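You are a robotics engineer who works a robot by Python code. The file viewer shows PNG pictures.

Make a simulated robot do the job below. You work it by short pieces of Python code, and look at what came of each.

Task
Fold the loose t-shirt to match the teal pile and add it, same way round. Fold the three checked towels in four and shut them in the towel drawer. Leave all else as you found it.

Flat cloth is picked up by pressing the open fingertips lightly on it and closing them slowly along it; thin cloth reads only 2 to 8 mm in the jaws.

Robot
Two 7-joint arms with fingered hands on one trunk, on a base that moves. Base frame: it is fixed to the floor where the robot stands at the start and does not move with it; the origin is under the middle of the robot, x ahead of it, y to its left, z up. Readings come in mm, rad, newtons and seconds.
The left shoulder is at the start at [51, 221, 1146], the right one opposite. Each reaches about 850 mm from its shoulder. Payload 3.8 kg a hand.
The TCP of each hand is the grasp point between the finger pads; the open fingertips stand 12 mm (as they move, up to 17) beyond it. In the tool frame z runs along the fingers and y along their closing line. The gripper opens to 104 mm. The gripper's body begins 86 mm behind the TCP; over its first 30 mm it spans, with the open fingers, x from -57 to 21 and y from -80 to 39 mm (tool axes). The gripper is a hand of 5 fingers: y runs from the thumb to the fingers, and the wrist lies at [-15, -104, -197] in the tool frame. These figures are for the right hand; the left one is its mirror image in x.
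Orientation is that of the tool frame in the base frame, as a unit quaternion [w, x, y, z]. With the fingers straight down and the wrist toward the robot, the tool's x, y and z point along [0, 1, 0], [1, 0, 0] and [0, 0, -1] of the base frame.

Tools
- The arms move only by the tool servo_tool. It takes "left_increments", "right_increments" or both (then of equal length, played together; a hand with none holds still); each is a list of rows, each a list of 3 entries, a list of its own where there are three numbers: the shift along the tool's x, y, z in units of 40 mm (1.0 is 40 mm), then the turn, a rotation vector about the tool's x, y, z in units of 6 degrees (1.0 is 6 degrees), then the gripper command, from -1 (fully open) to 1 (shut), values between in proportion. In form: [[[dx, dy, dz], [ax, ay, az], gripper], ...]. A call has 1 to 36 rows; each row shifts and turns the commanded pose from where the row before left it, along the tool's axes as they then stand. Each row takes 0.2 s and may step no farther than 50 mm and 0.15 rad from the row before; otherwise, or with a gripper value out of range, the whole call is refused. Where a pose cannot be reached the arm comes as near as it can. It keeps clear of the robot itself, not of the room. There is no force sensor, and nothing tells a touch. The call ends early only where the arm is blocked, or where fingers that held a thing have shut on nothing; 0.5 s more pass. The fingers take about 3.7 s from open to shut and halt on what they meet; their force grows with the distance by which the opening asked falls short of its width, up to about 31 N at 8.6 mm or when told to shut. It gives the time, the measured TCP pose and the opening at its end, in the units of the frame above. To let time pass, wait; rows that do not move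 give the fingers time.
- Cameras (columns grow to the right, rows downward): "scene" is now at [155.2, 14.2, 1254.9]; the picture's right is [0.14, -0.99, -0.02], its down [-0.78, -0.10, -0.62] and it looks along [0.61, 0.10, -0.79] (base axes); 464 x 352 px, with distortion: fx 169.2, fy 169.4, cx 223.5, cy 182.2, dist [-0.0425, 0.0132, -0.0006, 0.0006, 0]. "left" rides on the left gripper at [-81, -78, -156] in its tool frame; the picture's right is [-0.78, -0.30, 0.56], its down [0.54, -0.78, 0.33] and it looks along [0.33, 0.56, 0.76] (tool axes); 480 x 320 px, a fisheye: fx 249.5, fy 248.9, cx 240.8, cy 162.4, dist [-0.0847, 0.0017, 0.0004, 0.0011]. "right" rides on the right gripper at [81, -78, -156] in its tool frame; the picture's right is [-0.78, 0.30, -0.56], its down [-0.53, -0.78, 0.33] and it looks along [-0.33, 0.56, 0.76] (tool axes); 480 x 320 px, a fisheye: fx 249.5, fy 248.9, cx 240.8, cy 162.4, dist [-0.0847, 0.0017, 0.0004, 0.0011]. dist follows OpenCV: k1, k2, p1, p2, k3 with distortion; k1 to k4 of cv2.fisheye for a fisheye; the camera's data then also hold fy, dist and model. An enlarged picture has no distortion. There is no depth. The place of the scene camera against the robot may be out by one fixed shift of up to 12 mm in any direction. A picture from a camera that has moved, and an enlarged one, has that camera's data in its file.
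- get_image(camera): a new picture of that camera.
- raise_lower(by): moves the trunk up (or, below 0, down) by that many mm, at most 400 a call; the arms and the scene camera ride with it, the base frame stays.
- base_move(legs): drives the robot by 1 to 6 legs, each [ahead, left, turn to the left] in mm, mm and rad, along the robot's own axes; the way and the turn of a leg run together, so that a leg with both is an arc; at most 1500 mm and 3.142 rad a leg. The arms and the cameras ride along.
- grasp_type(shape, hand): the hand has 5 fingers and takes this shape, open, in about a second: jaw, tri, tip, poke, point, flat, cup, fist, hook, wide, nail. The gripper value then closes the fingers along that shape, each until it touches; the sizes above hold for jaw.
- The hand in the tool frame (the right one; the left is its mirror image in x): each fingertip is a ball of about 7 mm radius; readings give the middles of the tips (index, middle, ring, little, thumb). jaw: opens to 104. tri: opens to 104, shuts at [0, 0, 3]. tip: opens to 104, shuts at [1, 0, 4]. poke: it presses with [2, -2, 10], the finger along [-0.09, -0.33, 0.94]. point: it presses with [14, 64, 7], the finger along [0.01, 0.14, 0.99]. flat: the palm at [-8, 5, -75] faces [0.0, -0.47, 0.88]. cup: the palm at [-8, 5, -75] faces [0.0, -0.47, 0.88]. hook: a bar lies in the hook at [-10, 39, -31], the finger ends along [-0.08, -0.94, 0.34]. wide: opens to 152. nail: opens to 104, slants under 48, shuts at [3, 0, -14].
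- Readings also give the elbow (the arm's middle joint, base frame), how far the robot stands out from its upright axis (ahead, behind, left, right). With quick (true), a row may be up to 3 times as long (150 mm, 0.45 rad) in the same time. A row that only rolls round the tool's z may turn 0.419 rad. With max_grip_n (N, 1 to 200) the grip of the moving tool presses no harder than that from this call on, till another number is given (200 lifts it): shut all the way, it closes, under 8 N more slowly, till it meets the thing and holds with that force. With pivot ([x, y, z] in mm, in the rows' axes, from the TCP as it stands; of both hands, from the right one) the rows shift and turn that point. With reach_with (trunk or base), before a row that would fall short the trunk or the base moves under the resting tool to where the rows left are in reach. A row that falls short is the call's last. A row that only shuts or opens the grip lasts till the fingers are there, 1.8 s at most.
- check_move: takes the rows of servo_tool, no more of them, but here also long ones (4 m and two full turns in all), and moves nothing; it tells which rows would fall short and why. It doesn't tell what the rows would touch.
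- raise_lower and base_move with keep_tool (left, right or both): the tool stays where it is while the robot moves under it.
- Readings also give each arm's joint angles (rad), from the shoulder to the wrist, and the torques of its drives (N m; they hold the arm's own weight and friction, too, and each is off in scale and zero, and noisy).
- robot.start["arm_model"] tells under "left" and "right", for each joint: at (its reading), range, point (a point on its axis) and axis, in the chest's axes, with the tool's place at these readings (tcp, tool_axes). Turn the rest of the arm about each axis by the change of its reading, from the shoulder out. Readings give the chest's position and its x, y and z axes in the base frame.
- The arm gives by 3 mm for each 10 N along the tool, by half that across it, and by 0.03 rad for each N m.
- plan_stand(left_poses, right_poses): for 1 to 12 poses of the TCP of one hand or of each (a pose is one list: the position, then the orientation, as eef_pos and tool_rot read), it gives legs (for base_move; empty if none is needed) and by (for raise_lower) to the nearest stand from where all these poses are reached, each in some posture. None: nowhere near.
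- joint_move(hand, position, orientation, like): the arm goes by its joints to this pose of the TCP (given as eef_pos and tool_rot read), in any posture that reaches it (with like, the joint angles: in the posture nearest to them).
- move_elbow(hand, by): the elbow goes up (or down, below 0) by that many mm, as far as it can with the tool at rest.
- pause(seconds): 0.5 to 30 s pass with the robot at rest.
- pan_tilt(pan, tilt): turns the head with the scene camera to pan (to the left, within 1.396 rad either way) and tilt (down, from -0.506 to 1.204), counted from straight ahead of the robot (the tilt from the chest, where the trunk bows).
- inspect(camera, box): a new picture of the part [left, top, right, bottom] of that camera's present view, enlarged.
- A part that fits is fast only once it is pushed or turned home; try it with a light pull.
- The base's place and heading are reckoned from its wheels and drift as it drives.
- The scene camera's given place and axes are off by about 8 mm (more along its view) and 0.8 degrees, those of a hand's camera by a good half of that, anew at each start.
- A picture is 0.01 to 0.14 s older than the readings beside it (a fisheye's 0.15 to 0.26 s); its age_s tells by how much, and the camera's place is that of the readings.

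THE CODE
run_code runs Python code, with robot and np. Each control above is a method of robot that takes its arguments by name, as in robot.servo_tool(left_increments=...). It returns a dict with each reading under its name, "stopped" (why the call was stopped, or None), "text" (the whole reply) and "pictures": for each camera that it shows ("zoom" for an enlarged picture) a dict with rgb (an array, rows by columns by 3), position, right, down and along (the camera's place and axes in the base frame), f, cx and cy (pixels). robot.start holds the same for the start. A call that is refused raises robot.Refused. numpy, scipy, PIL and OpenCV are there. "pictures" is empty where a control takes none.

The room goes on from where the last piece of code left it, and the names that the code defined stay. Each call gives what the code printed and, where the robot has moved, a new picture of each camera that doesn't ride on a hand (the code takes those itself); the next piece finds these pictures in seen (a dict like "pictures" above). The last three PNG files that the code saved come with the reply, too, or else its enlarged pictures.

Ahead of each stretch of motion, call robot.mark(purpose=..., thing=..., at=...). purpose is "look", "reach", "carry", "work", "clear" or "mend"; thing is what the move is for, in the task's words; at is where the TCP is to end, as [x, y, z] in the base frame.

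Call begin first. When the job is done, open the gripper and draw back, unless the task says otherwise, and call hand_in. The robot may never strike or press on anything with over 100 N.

Request:
begin()

```text
The code runs in /workdir/runs/start0.
time: 0.0
left_eef_pos: [396.0, 228.6, 888.0]
left_tool_rot: [0.001, 0.706, 0.708, -0.001]
left_grip_width: 103.7
left_shape: jaw
left_fingertips: [[-6.2, 57.7, 3.2], [11.1, 58.8, 4.3], [27.8, 60.4, 0.3], [43.1, 56.6, -18.3], [-0.1, -58.6, 1.6]]
left_joint angles: [0.045, 0.489, 0.012, 2.519, 0.367, -1.705, 0.391]
left_joint torques: [8.1, 5.0, 4.86, 4.33, -0.48, 0.74, -0.04]
left_elbow: [55.0, 359.1, 886.1]
right_eef_pos: [581.2, -148.3, 924.3]
right_tool_rot: [0.003, 0.71, 0.705, 0.001]
right_grip_width: 103.7
right_shape: jaw
right_fingertips: [[6.0, 57.7, 3.7], [-11.0, 59.3, 3.8], [-28.3, 58.7, -0.6], [-42.7, 57.7, -19.3], [-0.3, -59.3, 2.1]]
right_joint angles: [0.826, 0.396, -0.485, 1.815, 0.358, -1.649, 0.541]
right_joint torques: [10.84, 1.59, 5.76, 3.8, -0.59, 0.84, -0.01]
right_elbow: [244.0, -320.8, 949.0]
trunk travel left (down, up): [-224.0, 233.0]
robot x, y, heading: [-0.7, 2.4, -0.002]
stands out: [660.0, 320.0, 430.0, 390.0]
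chest position: [11.5, -0.0, 1151.0]
chest axes: [[0.9898, 0.0, -0.1424], [0.0, 1.0, 0.0], [0.1424, 0.0, 0.9898]]
head pan, tilt: [0.145, 0.763]
at 0 s; pictures: scene
```

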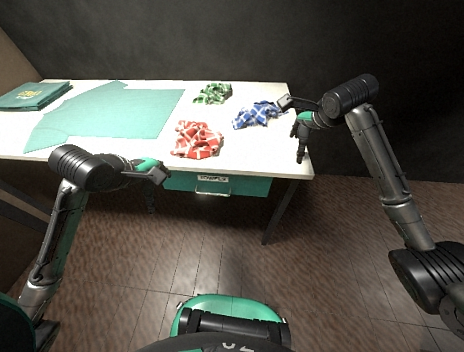

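```python
import json
s=robot.start
print(s.keys())
for k,v in s.items():
    if k not in('pictures','text'): print(k,v)
print({k:(v if k!='rgb' else v.shape) for k,v in s['pictures']['scene'].items()})
r=robot.inspect(camera='scene',box=[0,60,200,200])
print(r['text']); print({k:(v if k!='rgb' else v.shape) for k,v in r['pictures']['zoom'].items()})
r=robot.inspect(camera='scene',box=[150,60,330,220])
```

```text
dict_keys(['stopped', 'text', 'time', 'left_eef_pos', 'left_tool_rot', 'left_grip_width', 'left_shape', 'left_fingertips', 'left_joint angles', 'left_joint torques', 'left_elbow', 'right_eef_pos', 'right_tool_rot', 'right_grip_width', 'right_shape', 'right_fingertips', 'right_joint angles', 'right_joint torques', 'right_elbow', 'trunk travel left (down, up)', 'robot x, y, heading', 'stands out', 'chest position', 'chest axes', 'head pan, tilt', 'pictures', 'arm_model'])
stopped None
time 0.0
left_eef_pos [396.0, 228.6, 888.0]
left_tool_rot [0.001, 0.706, 0.708, -0.001]
left_grip_width 103.7
left_shape jaw
left_fingertips [[-6.2, 57.7, 3.2], [11.1, 58.8, 4.3], [27.8, 60.4, 0.3], [43.1, 56.6, -18.3], [-0.1, -58.6, 1.6]]
left_joint angles [0.045, 0.489, 0.012, 2.519, 0.367, -1.705, 0.391]
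left_joint torques [8.1, 5.0, 4.86, 4.33, -0.48, 0.74, -0.04]
left_elbow [55.0, 359.1, 886.1]
right_eef_pos [581.2, -148.3, 924.3]
right_tool_rot [0.003, 0.71, 0.705, 0.001]
right_grip_width 103.7
right_shape jaw
right_fingertips [[6.0, 57.7, 3.7], [-11.0, 59.3, 3.8], [-28.3, 58.7, -0.6], [-42.7, 57.7, -19.3], [-0.3, -59.3, 2.1]]
right_joint angles [0.826, 0.396, -0.485, 1.815, 0.358, -1.649, 0.541]
right_joint torques [10.84, 1.59, 5.76, 3.8, -0.59, 0.84, -0.01]
right_elbow [244.0, -320.8, 949.0]
trunk travel left (down, up) [-224.0, 233.0]
robot x, y, heading [-0.7, 2.4, -0.002]
stands out [660.0, 320.0, 430.0, 390.0]
chest position [11.5, -0.0, 1151.0]
chest axes [[0.9898, 0.0, -0.1424], [0.0, 1.0, 0.0], [0.1424, 0.0, 0.9898]]
head pan, tilt [0.145, 0.763]
arm_model {'left': {'at': [0.04555, 0.48939, 0.01187, 2.51816, 0.366, -1.70554, 0.3906], 'range': [[-1.15192, 2.96706], [-0.40143, 2.56563], [-2.56563, 2.56563], [0.03491, 2.51327], [-2.86234, 2.86234], [-2.00713, 2.00713], [-3.00197, 3.00197]], 'point': [[39.7, 152.0, 0.2], [39.7, 221.1, 0.2], [43.3, 262.3, -77.0], [81.0, 358.7, -255.7], [163.5, 327.6, -191.4], [286.2, 243.9, -25.1], [325.3, 243.8, -63.8]], 'axis': [[0.0, -1.0, 0.0], [0.999, 0.0, 0.0457], [-0.0403, -0.4701, 0.8817], [0.0334, -0.8825, -0.4691], [-0.5503, 0.3755, -0.7458], [-0.2674, -0.9254, -0.2687], [-0.7099, 0.0007, 0.7043]], 'slides': [False, False, False, False, False, False, False], 'tcp': [417.8, 228.7, -205.4], 'tool_axes': [[-0.0008, 1.0, -0.0018], [0.9897, 0.0011, 0.1431], [0.1431, -0.0017, -0.9897]]}, 'right': {'at': [0.82519, 0.39689, -0.4852, 1.81479, 0.35867, -1.64899, 0.5407], 'range': [[-1.15192, 2.96706], [-0.40143, 2.56563], [-2.56563, 2.56563], [0.03491, 2.51327], [-2.86234, 2.86234], [-2.00713, 2.00713], [-3.00197, 3.00197]], 'point':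 [[39.7, -152.1, 0.2], [39.7, -221.1, 0.2], [99.1, -255.0, -54.6], [259.3, -321.3, -166.8], [341.4, -275.7, -111.4], [463.4, -161.8, 36.5], [502.7, -162.2, -2.0]], 'axis': [[0.0, -1.0, 0.0], [-0.6783, 0.0, -0.7348], [0.6777, -0.3865, -0.6256], [0.065, -0.8159, 0.5746], [0.5471, 0.5107, 0.6632], [0.3538, -0.8592, 0.3697], [0.7135, -0.0077, -0.7006]], 'slides': [False, False, False, False, False, False, False], 'tcp': [596.1, -148.4, -143.1], 'tool_axes': [[0.0079, 1.0, -0.0029], [0.9889, -0.0074, 0.1483], [0.1483, -0.004, -0.9889]]}}
{'position': array([ 155.2,   14.2, 1254.9]), 'right': array([ 0.1425, -0.9896, -0.0205]), 'down': array([-0.7802, -0.0996, -0.6176]), 'along': array([ 0.6091,  0.104 , -0.7862]), 'f': 169.2, 'cx': 223.5, 'cy': 182.2, 'fy': 169.4, 'dist': array([-0.0425,  0.0132, -0.0006,  0.0006,  0.    ]), 'model': 'radial', 'age_s': 0.043, 'rgb': (352, 464, 3)}
2.23 times; it has an f, cx and cy of its own
{'position': array([ 155.2,   14.2, 1254.9]), 'right': array([ 0.1425, -0.9896, -0.0205]), 'down': array([-0.7802, -0.0996, -0.6176]), 'along': array([ 0.6091,  0.104 , -0.7862]), 'f': 377.0, 'cx': 516.3, 'cy': 296.6, 'age_s': 0.043, 'rgb': (354, 464, 3)}
at 0 s; pictures: 002_zoom.png, 003_zoom.png
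```

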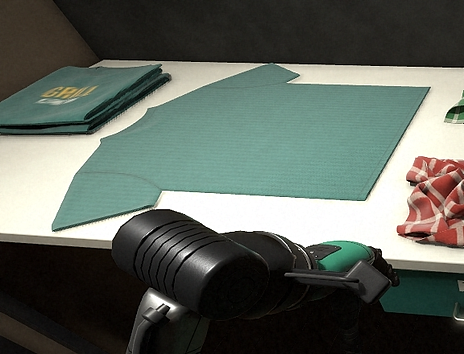

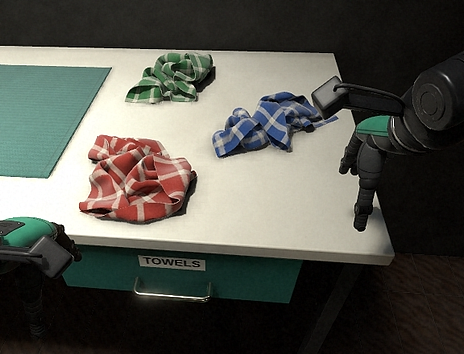

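```python
import cv2, os
from PIL import Image
from scipy.spatial.transform import Rotation as Rot
np.set_printoptions(precision=3,suppress=True,linewidth=160)
def save(p,name,scale=1):
    a=p['rgb'] if isinstance(p,dict) else p
    im=Image.fromarray(np.asarray(a,dtype=np.uint8))
    if scale!=1: im=im.resize((int(im.width*scale),int(im.height*scale)),Image.BICUBIC)
    im.save(name)
def KK(p): return np.array([[p['f'],0,p['cx']],[0,p.get('fy',p['f']),p['cy']],[0,0,1.]])
def axes(p):
    A=np.array([p['right'],p['down'],p['along']],float).T
    U,_,V=np.linalg.svd(A); return U@V
def ray(p,uv):
    uv=np.array(uv,float).reshape(-1,1,2); K=KK(p)
    d=p.get('dist',None)
    if d is None: n=(uv[:,0]-[p['cx'],p['cy']])/p['f']
    elif p.get('model')=='radial': n=cv2.undistortPointsIter(uv,K,np.array(d,float),None,None,(3,100,1e-9))[:,0]
    else: n=cv2.fisheye.undistortPoints(uv,K,np.array(d,float)[:4])[:,0]
    v=np.c_[n,np.ones(len(n))]@axes(p).T
    return v/np.linalg.norm(v,axis=1)[:,None]
def onz(p,uv,z):
    v=ray(p,uv); o=np.array(p['position'],float)
    return o+v*((z-o[2])/v[:,2])[:,None]
def proj(p,P):
    P=np.array(P,float).reshape(-1,3); c=(P-np.array(p['position']))@axes(p); K=KK(p); d=p.get('dist',None)
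    if d is None: return c[:,:2]/c[:,2:]*p['f']+[p['cx'],p['cy']]
    if p.get('model')=='radial':
        return cv2.projectPoints(c.reshape(-1,1,3),np.zeros(3),np.zeros(3),K,np.array(d,float))[0][:,0]
    r=np.hypot(c[:,0],c[:,1]); th=np.arctan2(r,c[:,2]); d=np.array(d)
    td=th*(1+d[0]*th**2+d[1]*th**4+d[2]*th**6+d[3]*th**8)
    return np.c_[K[0,0]*td*c[:,0]/(r+1e-9)+K[0,2],K[1,1]*td*c[:,1]/(r+1e-9)+K[1,2]]
def tri(obs):
    A=np.zeros((3,3));b=np.zeros(3);L=[]
    for p,uv in obs:
        v=ray(p,uv)[0];o=np.array(p['position'],float);M=np.eye(3)-np.outer(v,v);A+=M;b+=M@o;L.append((M,o))
    X=np.linalg.solve(A,b)
    return X,[round(float(np.linalg.norm(M@(X-o))),1) for M,o in L]
def img(c): 
    r=robot.get_image(camera=c); return r['pictures'][c]
def zoom(c,box):
    return robot.inspect(camera=c,box=[int(b) for b in box])['pictures']['zoom']
L0=img('left');R0=img('right');S0=img('scene')
print({k:(v if k!='rgb' else v.shape) for k,v in L0.items()})
save(L0,'L0.png',2);save(R0,'R0.png',2);save(S0,'S0.png',2)
```

```text
{'position': array([ 318.8,  148.3, 1043.3]), 'right': array([-0.295, -0.777, -0.556]), 'down': array([-0.777,  0.534, -0.334]), 'along': array([ 0.556,  0.334, -0.761]), 'f': 249.5, 'cx': 240.8, 'cy': 162.4, 'fy': 248.9, 'dist': array([-0.085,  0.002,  0.   ,  0.001]), 'model': 'fisheye', 'age_s': 0.187, 'rgb': (320, 480, 3)}
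at 0 s; pictures: L0.png, R0.png, S0.png
```

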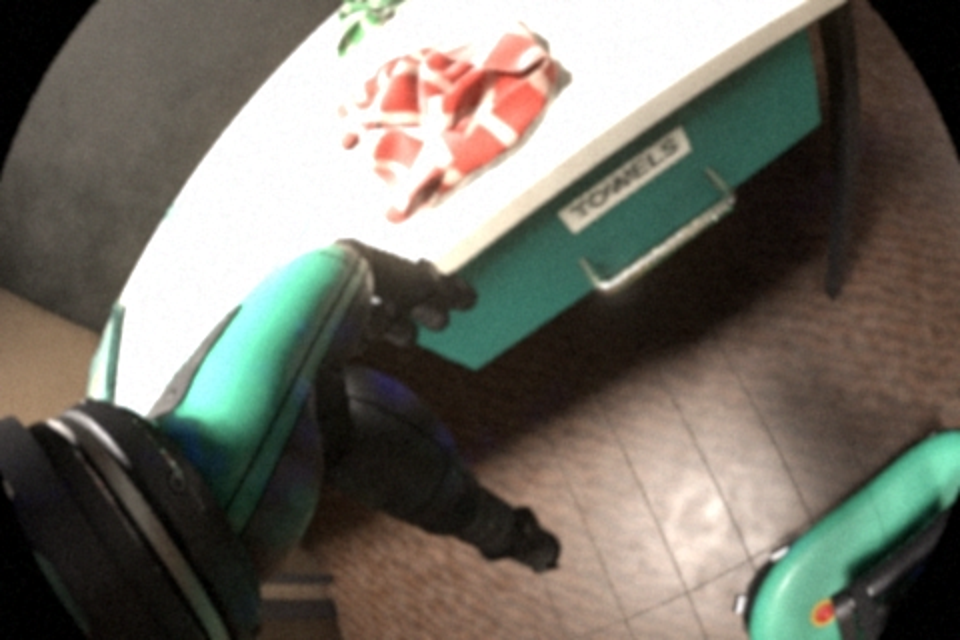

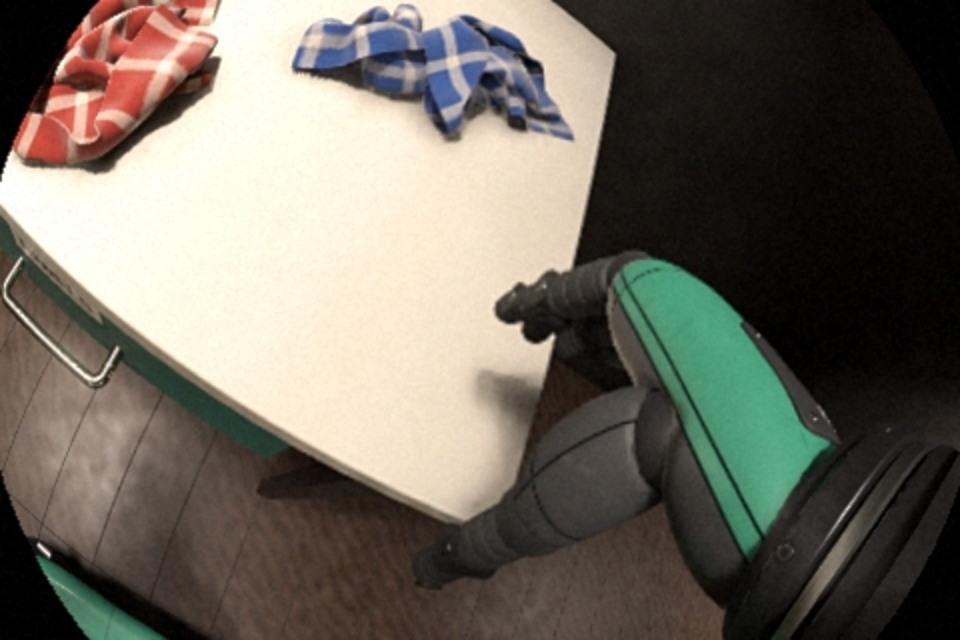

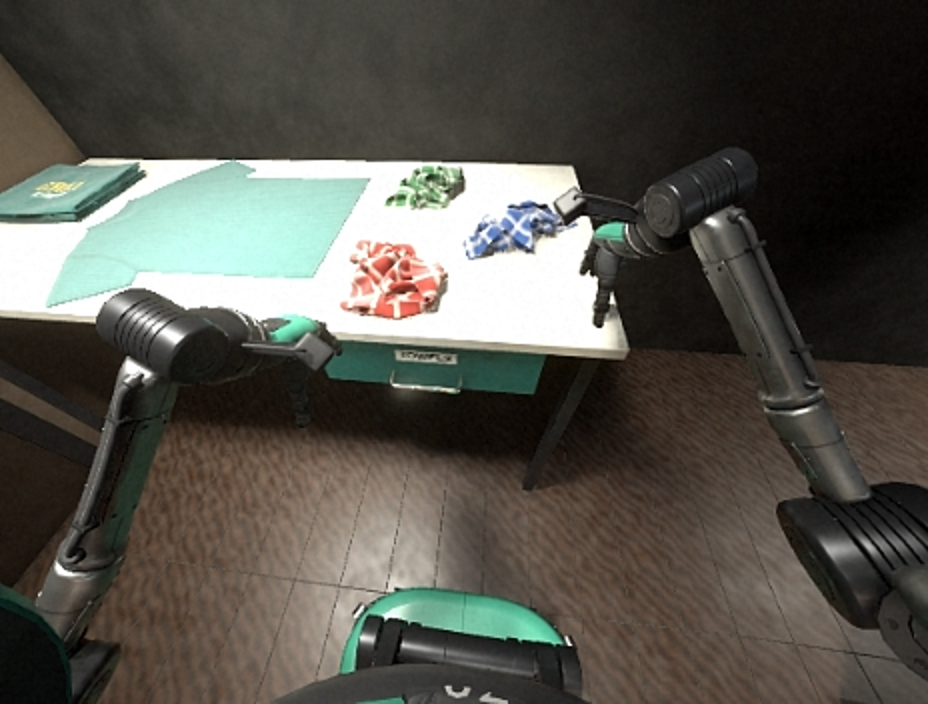

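```python
h=lambda u,v,s=2:((u+.5)/s-.5,(v+.5)/s-.5)
print('hl',tri([(S0,h(392,384)),(L0,h(602,288)),(R0,h(5,296))]))
print('hr',tri([(S0,h(458,391)),(L0,h(733,200)),(R0,h(95,383))]))
print('far corner',tri([(S0,h(574,166)),(R0,h(617,51))]))
print('blue tip',tri([(S0,h(577,224)),(R0,h(574,139))]))
print('blue l',tri([(S0,h(467,259)),(R0,h(293,68))]))
print('drawer br',tri([(S0,h(533,394)),(L0,h(821,123)),(R0,h(272,457))]))
print('drawer bl',tri([(S0,h(327,377)),(L0,h(476,369))]))
print('leg',tri([(S0,h(527,490)),(L0,h(833,297)),(R0,h(259,490))]))
z=zoom('scene',[0,70,80,125]); save(z,'a.png',2)
z2=zoom('scene',[15,70,115,160]); save(z2,'b.png',2)
```

```text
hl (array([538.514, 191.6  , 680.194]), [6.5, 5.7, 5.4])
hr (array([535.919,  52.454, 686.467]), [7.3, 4.5, 3.4])
far corner (array([ 984.271, -154.051,  938.114]), [12.4, 12.4])
blue tip (array([ 547.465,  -79.606, 1049.41 ]), [5.1, 5.1])
blue l (array([875.257,  78.293, 756.275]), [2.6, 2.6])
drawer br (array([ 577.179, -108.926,  643.47 ]), [10.7, 2.8, 8.5])
drawer bl (array([466.75 , 273.458, 795.448]), [7.1, 7.1])
leg (array([ 606.799, -200.07 ,  -24.528]), [10.3, 9.7, 1.0])
at 0 s; pictures: a.png, b.png
```

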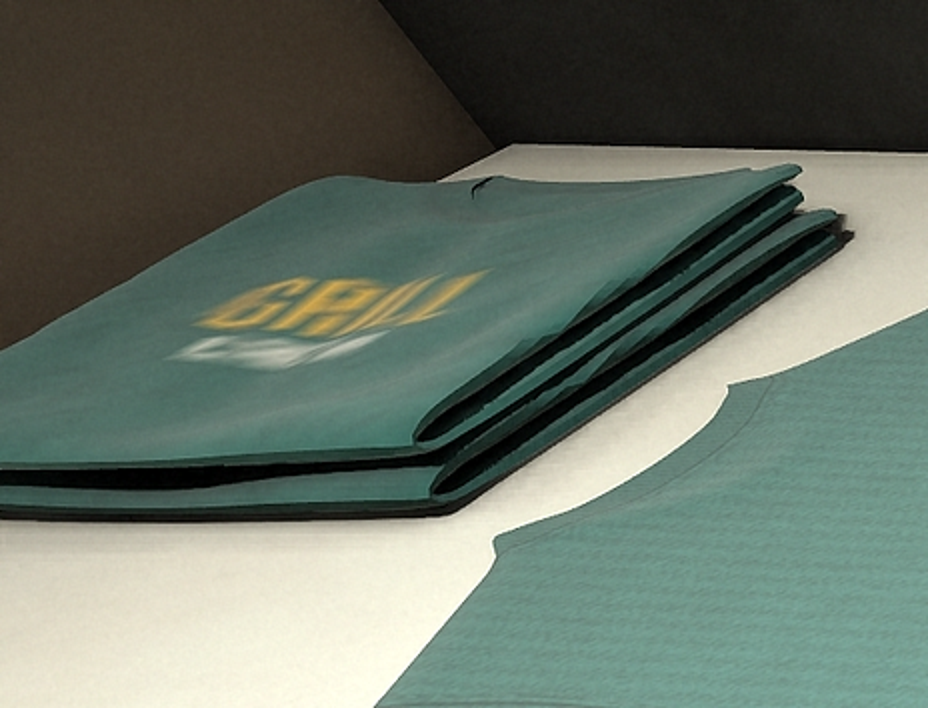

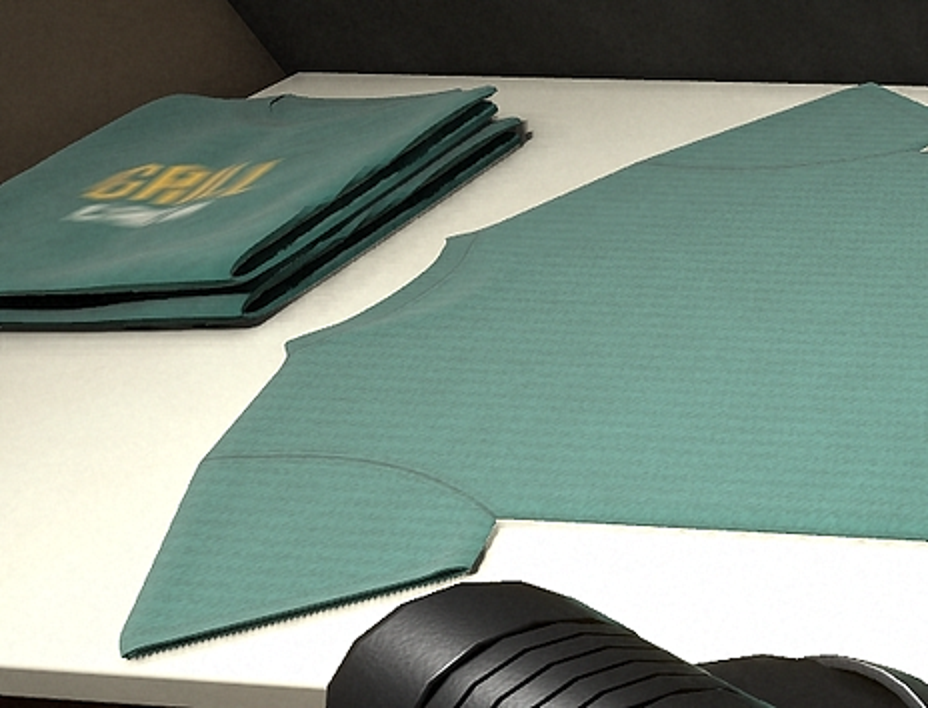

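```python
robot.mark(purpose='look',thing='teal pile',at=[396,229,888])
r=robot.pan_tilt(pan=0.85,tilt=0.55); print(r['text'])
S1=img('scene'); save(S1,'S1.png',2)
```

```text
time: 1.5
left_eef_pos: [396.0, 228.6, 888.0]
left_tool_rot: [0.001, 0.706, 0.708, -0.001]
left_grip_width: 103.7
left_shape: jaw
left_fingertips: [[-6.2, 57.7, 3.2], [11.1, 58.8, 4.3], [27.8, 60.4, 0.3], [43.1, 56.6, -18.3], [-0.1, -58.6, 1.6]]
left_joint angles: [0.045, 0.489, 0.012, 2.519, 0.367, -1.705, 0.391]
left_joint torques: [7.98, 4.85, 4.92, 4.24, -0.46, 0.72, -0.06]
left_elbow: [55.0, 359.1, 886.1]
right_eef_pos: [581.2, -148.3, 924.3]
right_tool_rot: [0.003, 0.71, 0.705, 0.001]
right_grip_width: 103.7
right_shape: jaw
right_fingertips: [[6.0, 57.7, 3.7], [-11.0, 59.3, 3.8], [-28.3, 58.7, -0.6], [-42.7, 57.7, -19.3], [-0.3, -59.3, 2.1]]
right_joint angles: [0.826, 0.396, -0.485, 1.815, 0.358, -1.649, 0.541]
right_joint torques: [10.82, 1.52, 5.9, 3.5, -0.56, 0.82, 0.0]
right_elbow: [244.0, -320.8, 949.0]
trunk travel left (down, up): [-224.0, 233.0]
robot x, y, heading: [-0.7, 2.4, -0.002]
stands out: [660.0, 320.0, 430.0, 390.0]
chest position: [11.5, -0.0, 1151.0]
chest axes: [[0.9898, 0.0, -0.1424], [0.0, 1.0, 0.0], [0.1424, 0.0, 0.9898]]
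head pan, tilt: [0.848, 0.55]
at 1 s; pictures: scene, S1.png
```

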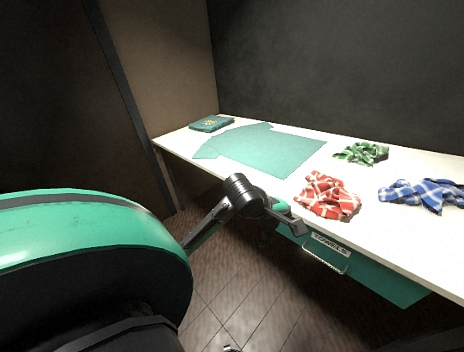

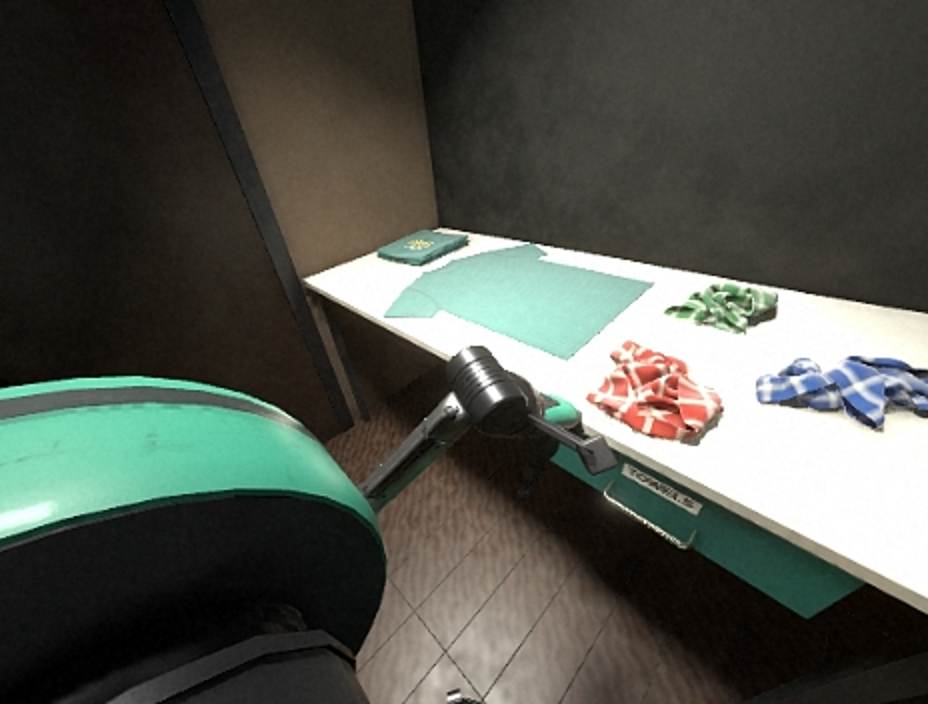

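```python
for z in (760,780,800,820):
    print(z)
    print(' S0',onz(S0,[h(0,311),h(350,333),h(627,349),h(574,166),h(88,158)],z)[:,:2].round().tolist())
    print(' S1',onz(S1,[h(303,280),h(460,352),h(640,446),h(927,596),h(440,228)],z)[:,:2].round().tolist())
    print(' R0',onz(R0,[h(0,205),h(200,377),h(450,516),h(617,51)],z)[:,:2].round().tolist())
    print(' L0',onz(L0,[h(470,262),h(640,128),h(800,10)],z)[:,:2].round().tolist())
z=zoom('scene',[178,105,248,145]); save(z,'a.png',2)
z2=zoom('scene',[185,105,335,195]); save(z2,'b.png',2)
```

```text
760
 S0 [[563.0, 1126.0], [595.0, 288.0], [621.0, -257.0], [1468.0, -233.0], [1407.0, 1680.0]]
 S1 [[551.0, 1606.0], [616.0, 657.0], [622.0, 182.0], [625.0, -153.0], [1391.0, 1643.0]]
 R0 [[576.0, 202.0], [578.0, -37.0], [578.0, -239.0], [1560.0, -286.0]]
 L0 [[585.0, 262.0], [598.0, 85.0], [619.0, -145.0]]
780
 S0 [[546.0, 1082.0], [577.0, 277.0], [602.0, -246.0], [1415.0, -223.0], [1357.0, 1612.0]]
 S1 [[535.0, 1548.0], [597.0, 635.0], [603.0, 178.0], [606.0, -144.0], [1342.0, 1583.0]]
 R0 [[572.0, 185.0], [573.0, -38.0], [574.0, -228.0], [1494.0, -272.0]]
 L0 [[567.0, 254.0], [578.0, 89.0], [598.0, -125.0]]
800
 S0 [[530.0, 1037.0], [559.0, 266.0], [583.0, -236.0], [1362.0, -213.0], [1306.0, 1545.0]]
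 S1 [[519.0, 1489.0], [579.0, 613.0], [584.0, 174.0], [587.0, -135.0], [1294.0, 1523.0]]
 R0 [[567.0, 169.0], [569.0, -40.0], [569.0, -217.0], [1428.0, -259.0]]
 L0 [[548.0, 246.0], [558.0, 94.0], [577.0, -104.0]]
820
 S0 [[513.0, 992.0], [542.0, 255.0], [564.0, -225.0], [1309.0, -203.0], [1255.0, 1478.0]]
 S1 [[503.0, 1431.0], [560.0, 591.0], [566.0, 170.0], [568.0, -126.0], [1246.0, 1463.0]]
 R0 [[562.0, 152.0], [564.0, -42.0], [564.0, -207.0], [1362.0, -245.0]]
 L0 [[529.0, 238.0], [539.0, 98.0], [555.0, -83.0]]
at 1 s; pictures: a.png, b.png
```

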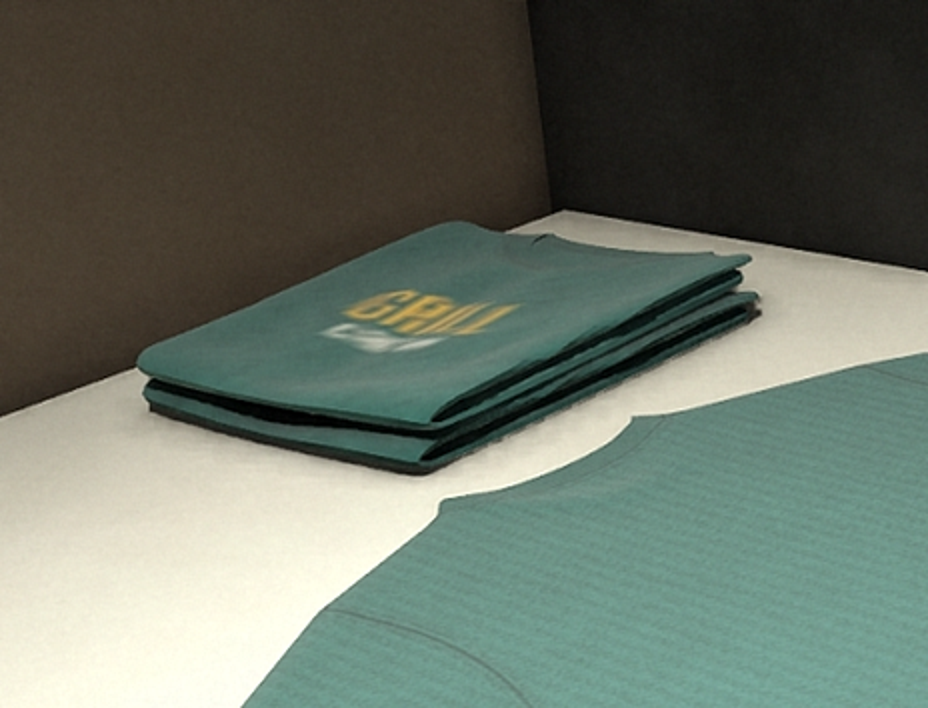

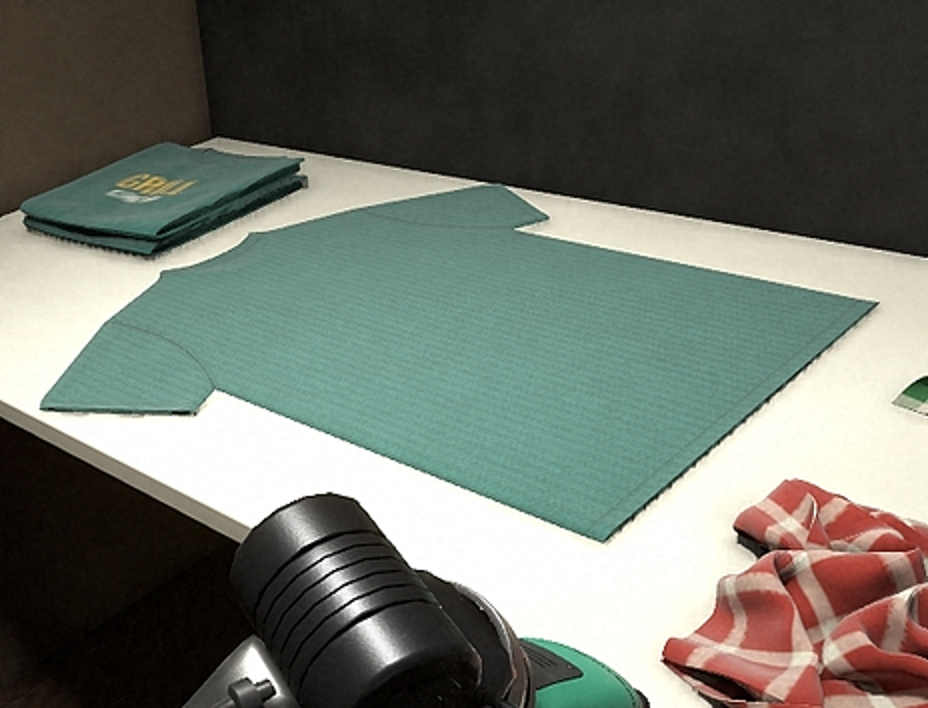

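```python
def topdown(p,z,xr,yr,res=2.0,grid=100,lab=True):
    xs=np.arange(xr[1],xr[0],-res); ys=np.arange(yr[1],yr[0],-res)
    X,Y=np.meshgrid(xs,ys,indexing='ij')
    P=np.c_[X.ravel(),Y.ravel(),np.full(X.size,z)]
    uv=proj(p,P).reshape(len(xs),len(ys),2).astype(np.float32)
    c=((P-np.array(p['position']))@axes(p)).reshape(len(xs),len(ys),3)
    uv[c[...,2]<20]=-10
    out=cv2.remap(np.ascontiguousarray(p['rgb']).astype(np.uint8),uv[...,0],uv[...,1],cv2.INTER_CUBIC)
    if grid:
        ov=out.copy()
        for x in np.arange(np.ceil(xr[0]/grid)*grid,xr[1],grid):
            r=int(round((xr[1]-x)/res)); cv2.line(ov,(0,r),(out.shape[1],r),(255,0,255),1)
        for y in np.arange(np.ceil(yr[0]/grid)*grid,yr[1],grid):
            r=int(round((yr[1]-y)/res)); cv2.line(ov,(r,0),(r,out.shape[0]),(255,0,255),1)
        out=cv2.addWeighted(out,0.72,ov,0.28,0)
        for x in np.arange(np.ceil(xr[0]/grid)*grid,xr[1],grid):
            r=int(round((xr[1]-x)/res)); cv2.putText(out,'%d'%x,(2,r-2),0,0.4,(255,60,0),1)
        for y in np.arange(np.ceil(yr[0]/grid)*grid,yr[1],grid):
            r=int(round((yr[1]-y)/res)); cv2.putText(out,'%d'%y,(r+2,12),0,0.4,(255,60,0),1)
    return out
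save(topdown(S0,800,(450,1450),(-300,1650),1.6),'a.png')
save(topdown(z2,800,(450,1450),(150,1650),1.4),'b.png')
```

```text
at 1 s; pictures: a.png, b.png
```

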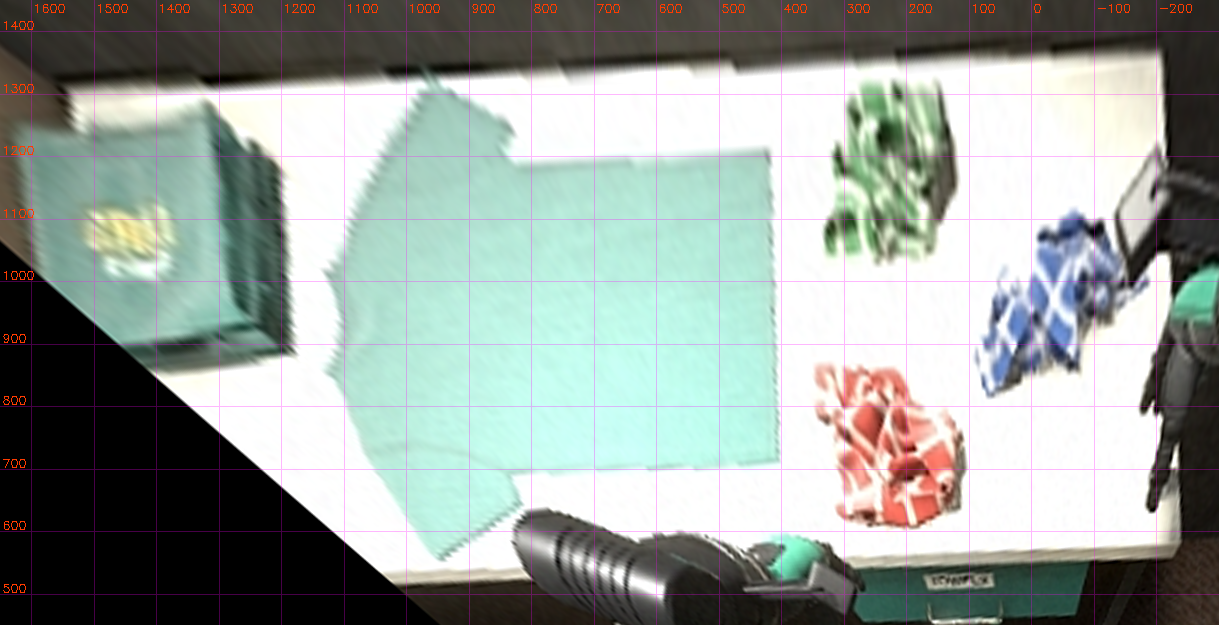

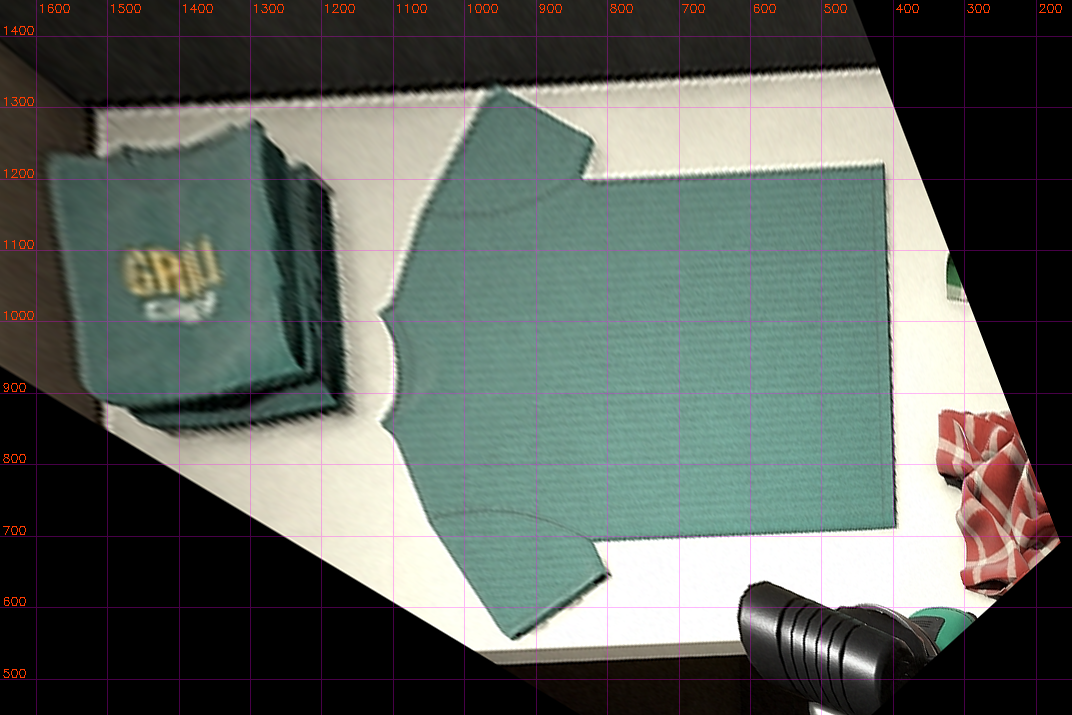

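```python
import time,datetime
def q2R(q): return Rot.from_quat([q[1],q[2],q[3],q[0]]).as_matrix()
def R2q(R):
    q=Rot.from_matrix(R).as_quat(); return [float(q[3]),float(q[0]),float(q[1]),float(q[2])]
RD=np.array([[0,1,0],[1,0,0],[0,0,-1.]])
def ori(yaw=0,pitch=0,roll=0):
    # yaw: heading of thumb->fingers line; pitch>0: fingers point forward (wrist lower/back); roll about closing line
    return Rot.from_euler('z',yaw,degrees=True).as_matrix()@Rot.from_euler('y',-pitch,degrees=True).as_matrix()@Rot.from_euler('x',roll,degrees=True).as_matrix()@RD
def pose7(p,R): return [float(x) for x in p]+R2q(R)
for x in (900,1100,1200,1300):
  for pit in (0,20):
    r=robot.plan_stand(left_poses=[pose7([x,940,805],ori(0,pit))],right_poses=[pose7([x-100,430,805],ori(0,pit))])
    print(x,pit,r['text'])
for z in (150,250,350,500,600):
    print(z,onz(S0,[h(440,590),h(470,622),h(358,608),h(570,640),h(360,620),h(578,650)],z)[:,:2].round().tolist(), onz(L0,[h(742,603),h(850,490),h(940,435),h(930,520)],z)[:,:2].round().tolist())
print(onz(S1,[h(345,430),h(362,418)],0))
```

```text
900 0 legs: [[375.0, 450.0, 0.0]]
by: 0.0
900 20 legs: [[300.0, 375.0, 0.0]]
by: -100.0
1100 0 legs: [[450.0, 600.0, 0.0]]
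by: -100.0
1100 20 legs: [[375.0, 600.0, 0.0]]
by: -100.0
1200 0 legs: [[450.0, 675.0, 0.0], [0.0, 0.0, -0.262]]
by: -100.0
1200 20 legs: [[450.0, 600.0, 0.0], [0.0, 0.0, -0.262]]
by: -100.0
1300 0 legs: None
by: None
1300 20 legs: [[450.0, 675.0, 0.0], [0.0, 0.0, -0.262]]
by: -100.0
150 [[227.0, 69.0], [167.0, -21.0], [153.0, 282.0], [164.0, -278.0], [128.0, 269.0], [147.0, -297.0]] [[163.0, 267.0], [244.0, 8.0], [205.0, -211.0], [77.0, -125.0]]
250 [[220.0, 64.0], [166.0, -18.0], [153.0, 258.0], [163.0, -252.0], [131.0, 246.0], [147.0, -269.0]] [[180.0, 254.0], [252.0, 24.0], [218.0, -171.0], [104.0, -94.0]]
350 [[214.0, 59.0], [165.0, -14.0], [153.0, 233.0], [163.0, -225.0], [133.0, 223.0], [148.0, -241.0]] [[198.0, 240.0], [260.0, 40.0], [230.0, -131.0], [131.0, -64.0]]
500 [[204.0, 51.0], [163.0, -10.0], [154.0, 197.0], [161.0, -186.0], [137.0, 188.0], [149.0, -198.0]] [[224.0, 220.0], [273.0, 63.0], [250.0, -70.0], [172.0, -18.0]]
600 [[198.0, 46.0], [162.0, -7.0], [154.0, 173.0], [161.0, -159.0], [139.0, 165.0], [150.0, -170.0]] [[241.0, 207.0], [282.0, 79.0], [262.0, -30.0], [199.0, 13.0]]
[[ 432.809 1447.085    0.   ]
 [ 543.205 1456.29     0.   ]]
at 1 s; pictures: scene
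```

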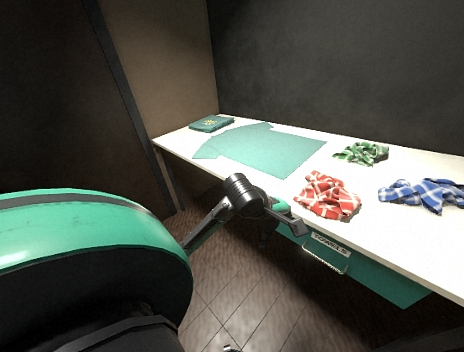

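```python
AM=robot.start['arm_model']
def fk_chest(hand,q,full=False):
    m=AM[hand]; R=np.eye(3); t=np.zeros(3); pts=[];ax=[]
    for i in range(7):
        a=np.array(m['axis'][i]);a=a/np.linalg.norm(a);p=np.array(m['point'][i])
        pts.append(R@p+t);ax.append(R@a)
        Ri=Rot.from_rotvec(a*(q[i]-m['at'][i])).as_matrix()
        t=R@(p-Ri@p)+t; R=R@Ri
    T=np.array(m['tool_axes']).T;U,_,V=np.linalg.svd(T);T=U@V
    P=R@np.array(m['tcp'])+t
    return (P,R@T,np.array(pts),np.array(ax)) if full else (P,R@T)
for hnd in('left','right'):
    P,R=fk_chest(hnd,s[hnd+'_joint angles']);C=np.array(s['chest axes']).T
    print(C@P+s['chest position'],(C@R).round(2).tolist())
    print(fk_chest(hnd,np.zeros(7),True)[2].round(),fk_chest(hnd,np.zeros(7),True)[3].round(2),fk_chest(hnd,np.zeros(7))[0])
for x in (700,800,900,1000,1050,1100,1150,1200):
    r=robot.plan_stand(left_poses=[pose7([x,230,810],ori(0,0))]); print(x,r['text'].replace('\n',' '))
for x in (900,1000,1100,1200):
    r=robot.plan_stand(left_poses=[pose7([x,1400,870],ori(0,20))],right_poses=[pose7([x,1190,870],ori(30,20))]); print('pile',x,r['text'].replace('\n',' '))
for x in (760,800,840,880,920):
    r=robot.check_move(left_increments=[[[0,(x-396)/40,(888-810)/40],[0,0,0],-1]]); print(x,r['text'])
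```

```text
[395.627 228.265 888.314] [[-0.0, 1.0, 0.0], [1.0, 0.0, -0.0], [-0.0, 0.0, -1.0]]
[[  40.  152.    0.]
 [  40.  221.    0.]
 [  40.  221.  -87.]
 [  69.  221. -292.]
 [  40.  221. -397.]
 [  40.  221. -620.]
 [  40.  221. -675.]] [[ 0. -1.  0.]
 [ 1.  0.  0.]
 [-0. -0.  1.]
 [ 0. -1. -0.]
 [-0. -0.  1.]
 [ 0. -1. -0.]
 [-0. -0.  1.]] [   4.478  206.241 -840.204]
[ 581.366 -148.075  925.1  ] [[0.01, 1.0, 0.01], [1.0, -0.01, -0.0], [-0.0, 0.01, -1.0]]
[[  40. -152.    0.]
 [  40. -221.    0.]
 [  40. -221.  -87.]
 [  69. -221. -292.]
 [  40. -221. -397.]
 [  40. -221. -620.]
 [  40. -221. -675.]] [[ 0. -1.  0.]
 [-1.  0. -0.]
 [ 0.  0. -1.]
 [-0. -1.  0.]
 [ 0.  0. -1.]
 [-0. -1.  0.]
 [-0. -0. -1.]] [   4.615 -206.184 -840.18 ]
700 legs: [[75.0, 0.0, 0.0]] by: 0.0
800 legs: [[75.0, 0.0, 0.0]] by: -200.0
900 legs: [[225.0, 0.0, 0.0]] by: -100.0
1000 legs: [[300.0, 0.0, 0.0]] by: -200.0
1050 legs: [[300.0, 75.0, 0.0], [0.0, 0.0, -0.262]] by: -100.0
1100 legs: [[300.0, 75.0, 0.0], [0.0, 0.0, -0.262]] by: -200.0
1150 legs: [[300.0, 225.0, 0.0], [0.0, 0.0, -1.047]] by: -200.0
1200 legs: [[900.0, -450.0, 0.0]] by: -100.0
pile 900 legs: [[375.0, 975.0, 0.0]] by: 0.0
pile 1000 legs: [[450.0, 975.0, 0.0]] by: -100.0
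pile 1100 legs: [[450.0, 1050.0, 0.0]] by: -100.0
pile 1200 legs: [[450.0, 1125.0, 0.0]] by: -100.0
760 every row is in reach
left fingertips at the last pose, as now bent (base frame): [[818.0, 223.0, 808.0], [819.0, 240.0, 807.0], [820.0, 257.0, 811.0], [817.0, 272.0, 830.0], [701.0, 229.0, 809.0]]
800 left hand would fall short: row 1 (row 1: the arm is stretched; short by 37.0 mm and 0.0 rad; the last pose is in reach with the trunk moved by -200.0 mm; with reach_with the robot looks for a place from which the rows are in reach)
left fingertips at the last pose, as now bent (base frame): [[858.0, 223.0, 808.0], [859.0, 240.0, 807.0], [860.0, 257.0, 811.0], [857.0, 272.0, 830.0], [741.0, 229.0, 809.0]]
840 left hand would fall short: row 1 (row 1: the arm is stretched; short by 76.0 mm and 0.0 rad; the last pose is in reach with the trunk moved by -150.0 mm; with reach_with the robot looks for a place from which the rows are in reach)
left fingertips at the last pose, as now bent (base frame): [[898.0, 223.0, 808.0], [899.0, 240.0, 807.0], [900.0, 257.0, 811.0], [897.0, 272.0, 830.0], [781.0, 229.0, 809.0]]
880 left hand would fall short: row 1 (row 1: the arm is stretched; short by 115.0 mm and 0.0 rad; no clear posture reaches the last pose from here; it does with the base 100.0 mm ahead and 0.0 to the left and the trunk moved by -150.0; with reach_with the robot looks for a place from which the rows are in reach)
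left fingertips at the last pose, as now bent (base frame): [[938.0, 223.0, 808.0], [939.0, 240.0, 807.0], [940.0, 257.0, 811.0], [937.0, 272.0, 830.0], [821.0, 229.0, 809.0]]
920 left hand would fall short: row 1 (row 1: the arm is stretched; short by 154.0 mm and 0.0 rad; no clear posture reaches the last pose from here; it does with the base 200.0 mm ahead and 0.0 to the left and the trunk moved by -150.0; with reach_with the robot looks for a place from which the rows are in reach)
left fingertips at the last pose, as now bent (base frame): [[978.0, 223.0, 808.0], [979.0, 240.0, 807.0], [980.0, 257.0, 811.0], [977.0, 272.0, 830.0], [861.0, 229.0, 809.0]]
at 1 s; pictures: scene
```

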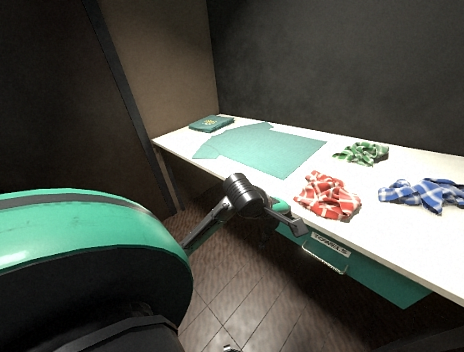

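```python
ST={}
def upd(r):
    ST.update({k:v for k,v in r.items() if k not in('pictures','text')})
    if r.get('stopped'): print('STOPPED:',r['stopped'])
    return r
upd(s)
def brief():
    for hd in('left','right'):
        R=q2R(ST[hd+'_tool_rot']); e=Rot.from_matrix(R@RD.T).as_euler('ZYX',degrees=True)
        print(hd,np.array(ST[hd+'_eef_pos']),'ypr',(e*[1,-1,1]).round(1),'w',ST[hd+'_grip_width'],'elb',ST[hd+'_elbow'],'q',ST[hd+'_joint angles'])
    print('t',ST['time'],'base',ST['robot x, y, heading'],'chest',ST['chest position'],ST['chest axes'][0],'trunk',ST['trunk travel left (down, up)'],'out',ST['stands out'])
robot.mark(purpose='reach',thing='loose t-shirt',at=[566,889,888])
upd(robot.base_move(legs=[[170,660,0]]))
upd(robot.pan_tilt(pan=0.0,tilt=0.72))
brief()
S2=img('scene');L2=img('left');R2=img('right')
save(topdown(S2,800,(450,1450),(-100,1650),1.6),'a.png');save(L2,'b.png',2);save(R2,'c.png',2)
```

```text
left [564.5 909.1 888.1] ypr [-0.1  0.  -0.2] w 103.7 elb [224.0, 1040.2, 886.0] q [0.045, 0.489, 0.012, 2.519, 0.367, -1.705, 0.391]
right [748.6 531.  924.4] ypr [-0.6  0.3 -0.2] w 103.7 elb [410.9, 359.0, 949.0] q [0.826, 0.396, -0.485, 1.815, 0.36, -1.649, 0.541]
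t 7.0 base [168.5, 680.1, -0.002] chest [179.3, 681.5, 1151.2] [0.9898, -0.0032, -0.1424] trunk [-224.0, 232.0] out [660.0, 330.0, 430.0, 390.0]
at 7 s; pictures: scene, a.png, b.png, c.png
```

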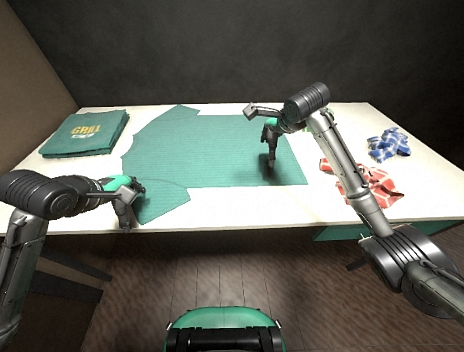

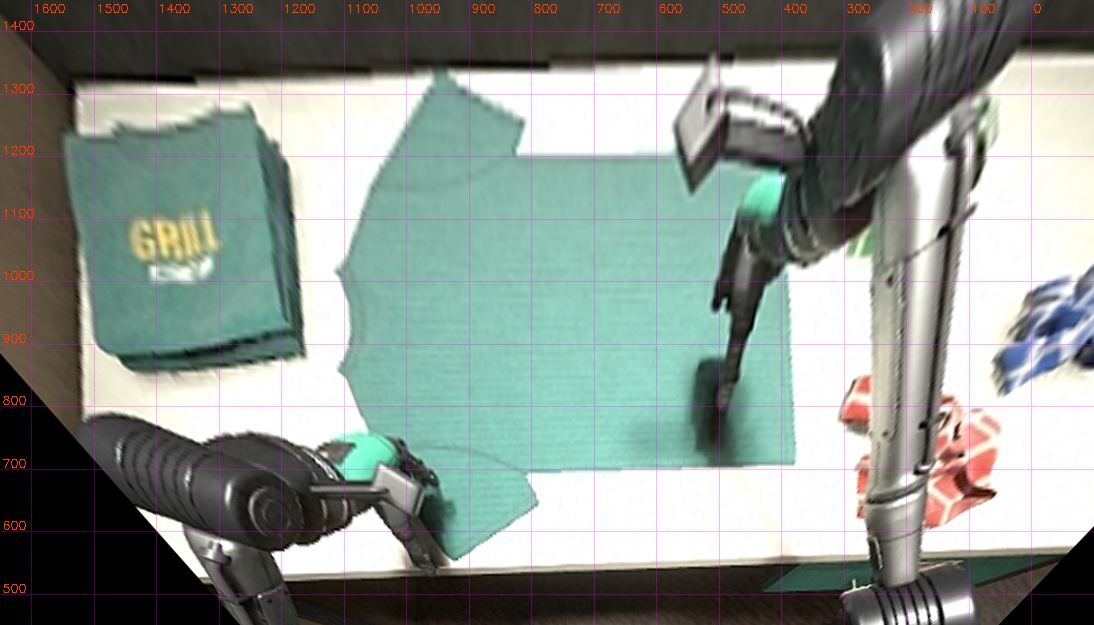

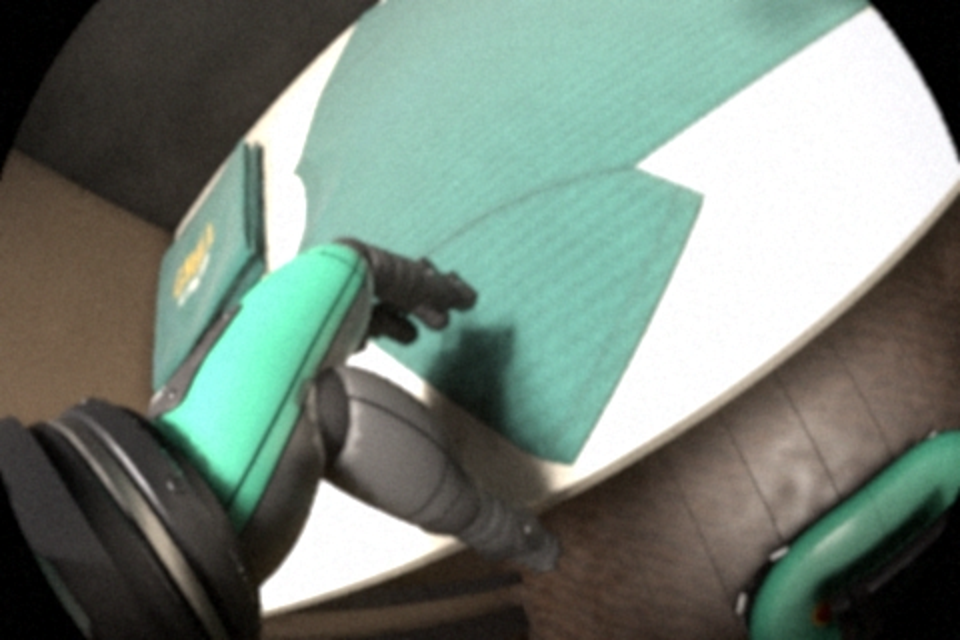

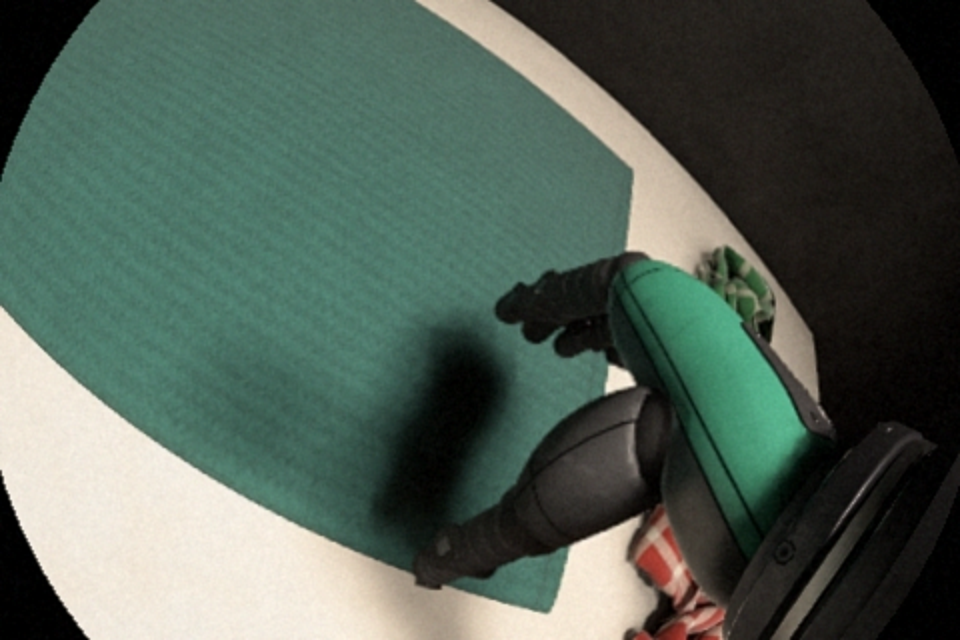

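```python
Za=zoom('scene',[30,95,150,175]); Zb=zoom('scene',[100,160,210,240]); Zc=zoom('scene',[225,100,335,195])
def tips(hd):
    R=q2R(ST[hd+'_tool_rot']); return np.array(ST[hd+'_fingertips'])@R.T+ST[hd+'_eef_pos']
def draw(p,P,scale=2,col=(255,0,0),im=None):
    if im is None: im=cv2.resize(np.ascontiguousarray(p['rgb']).astype(np.uint8),None,fx=scale,fy=scale,interpolation=cv2.INTER_CUBIC)
    for u in proj(p,P):
        c=((u+.5)*scale-.5)
        if np.all(np.abs(c)<1e4): cv2.drawMarker(im,(int(round(c[0])),int(round(c[1]))),col,cv2.MARKER_CROSS,9,1)
    return im
save(Za,'a.png',2);save(draw(Zb,tips('left')),'b.png');save(draw(Zc,tips('right')),'c.png')
print((proj(Zb,tips('left'))+.5)*2-.5,(proj(Zc,tips('right'))+.5)*2-.5)
print((proj(L2,tips('left'))+.5)*2-.5,(proj(R2,tips('right'))+.5)*2-.5)
```

```text
[[386.498 258.576]
 [338.244 258.235]
 [286.405 247.501]
 [212.621 221.433]
 [240.794 573.805]] [[352.429 295.514]
 [388.85  293.656]
 [429.033 286.372]
 [471.831 252.141]
 [414.943 468.482]]
[[460.814 297.844]
 [432.912 317.919]
 [400.59  331.69 ]
 [351.559 342.83 ]
 [538.015 556.785]] [[503.012 298.653]
 [531.98  316.565]
 [564.774 334.298]
 [613.717 339.449]
 [426.872 558.225]]
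at 7 s; pictures: a.png, b.png, c.png
```

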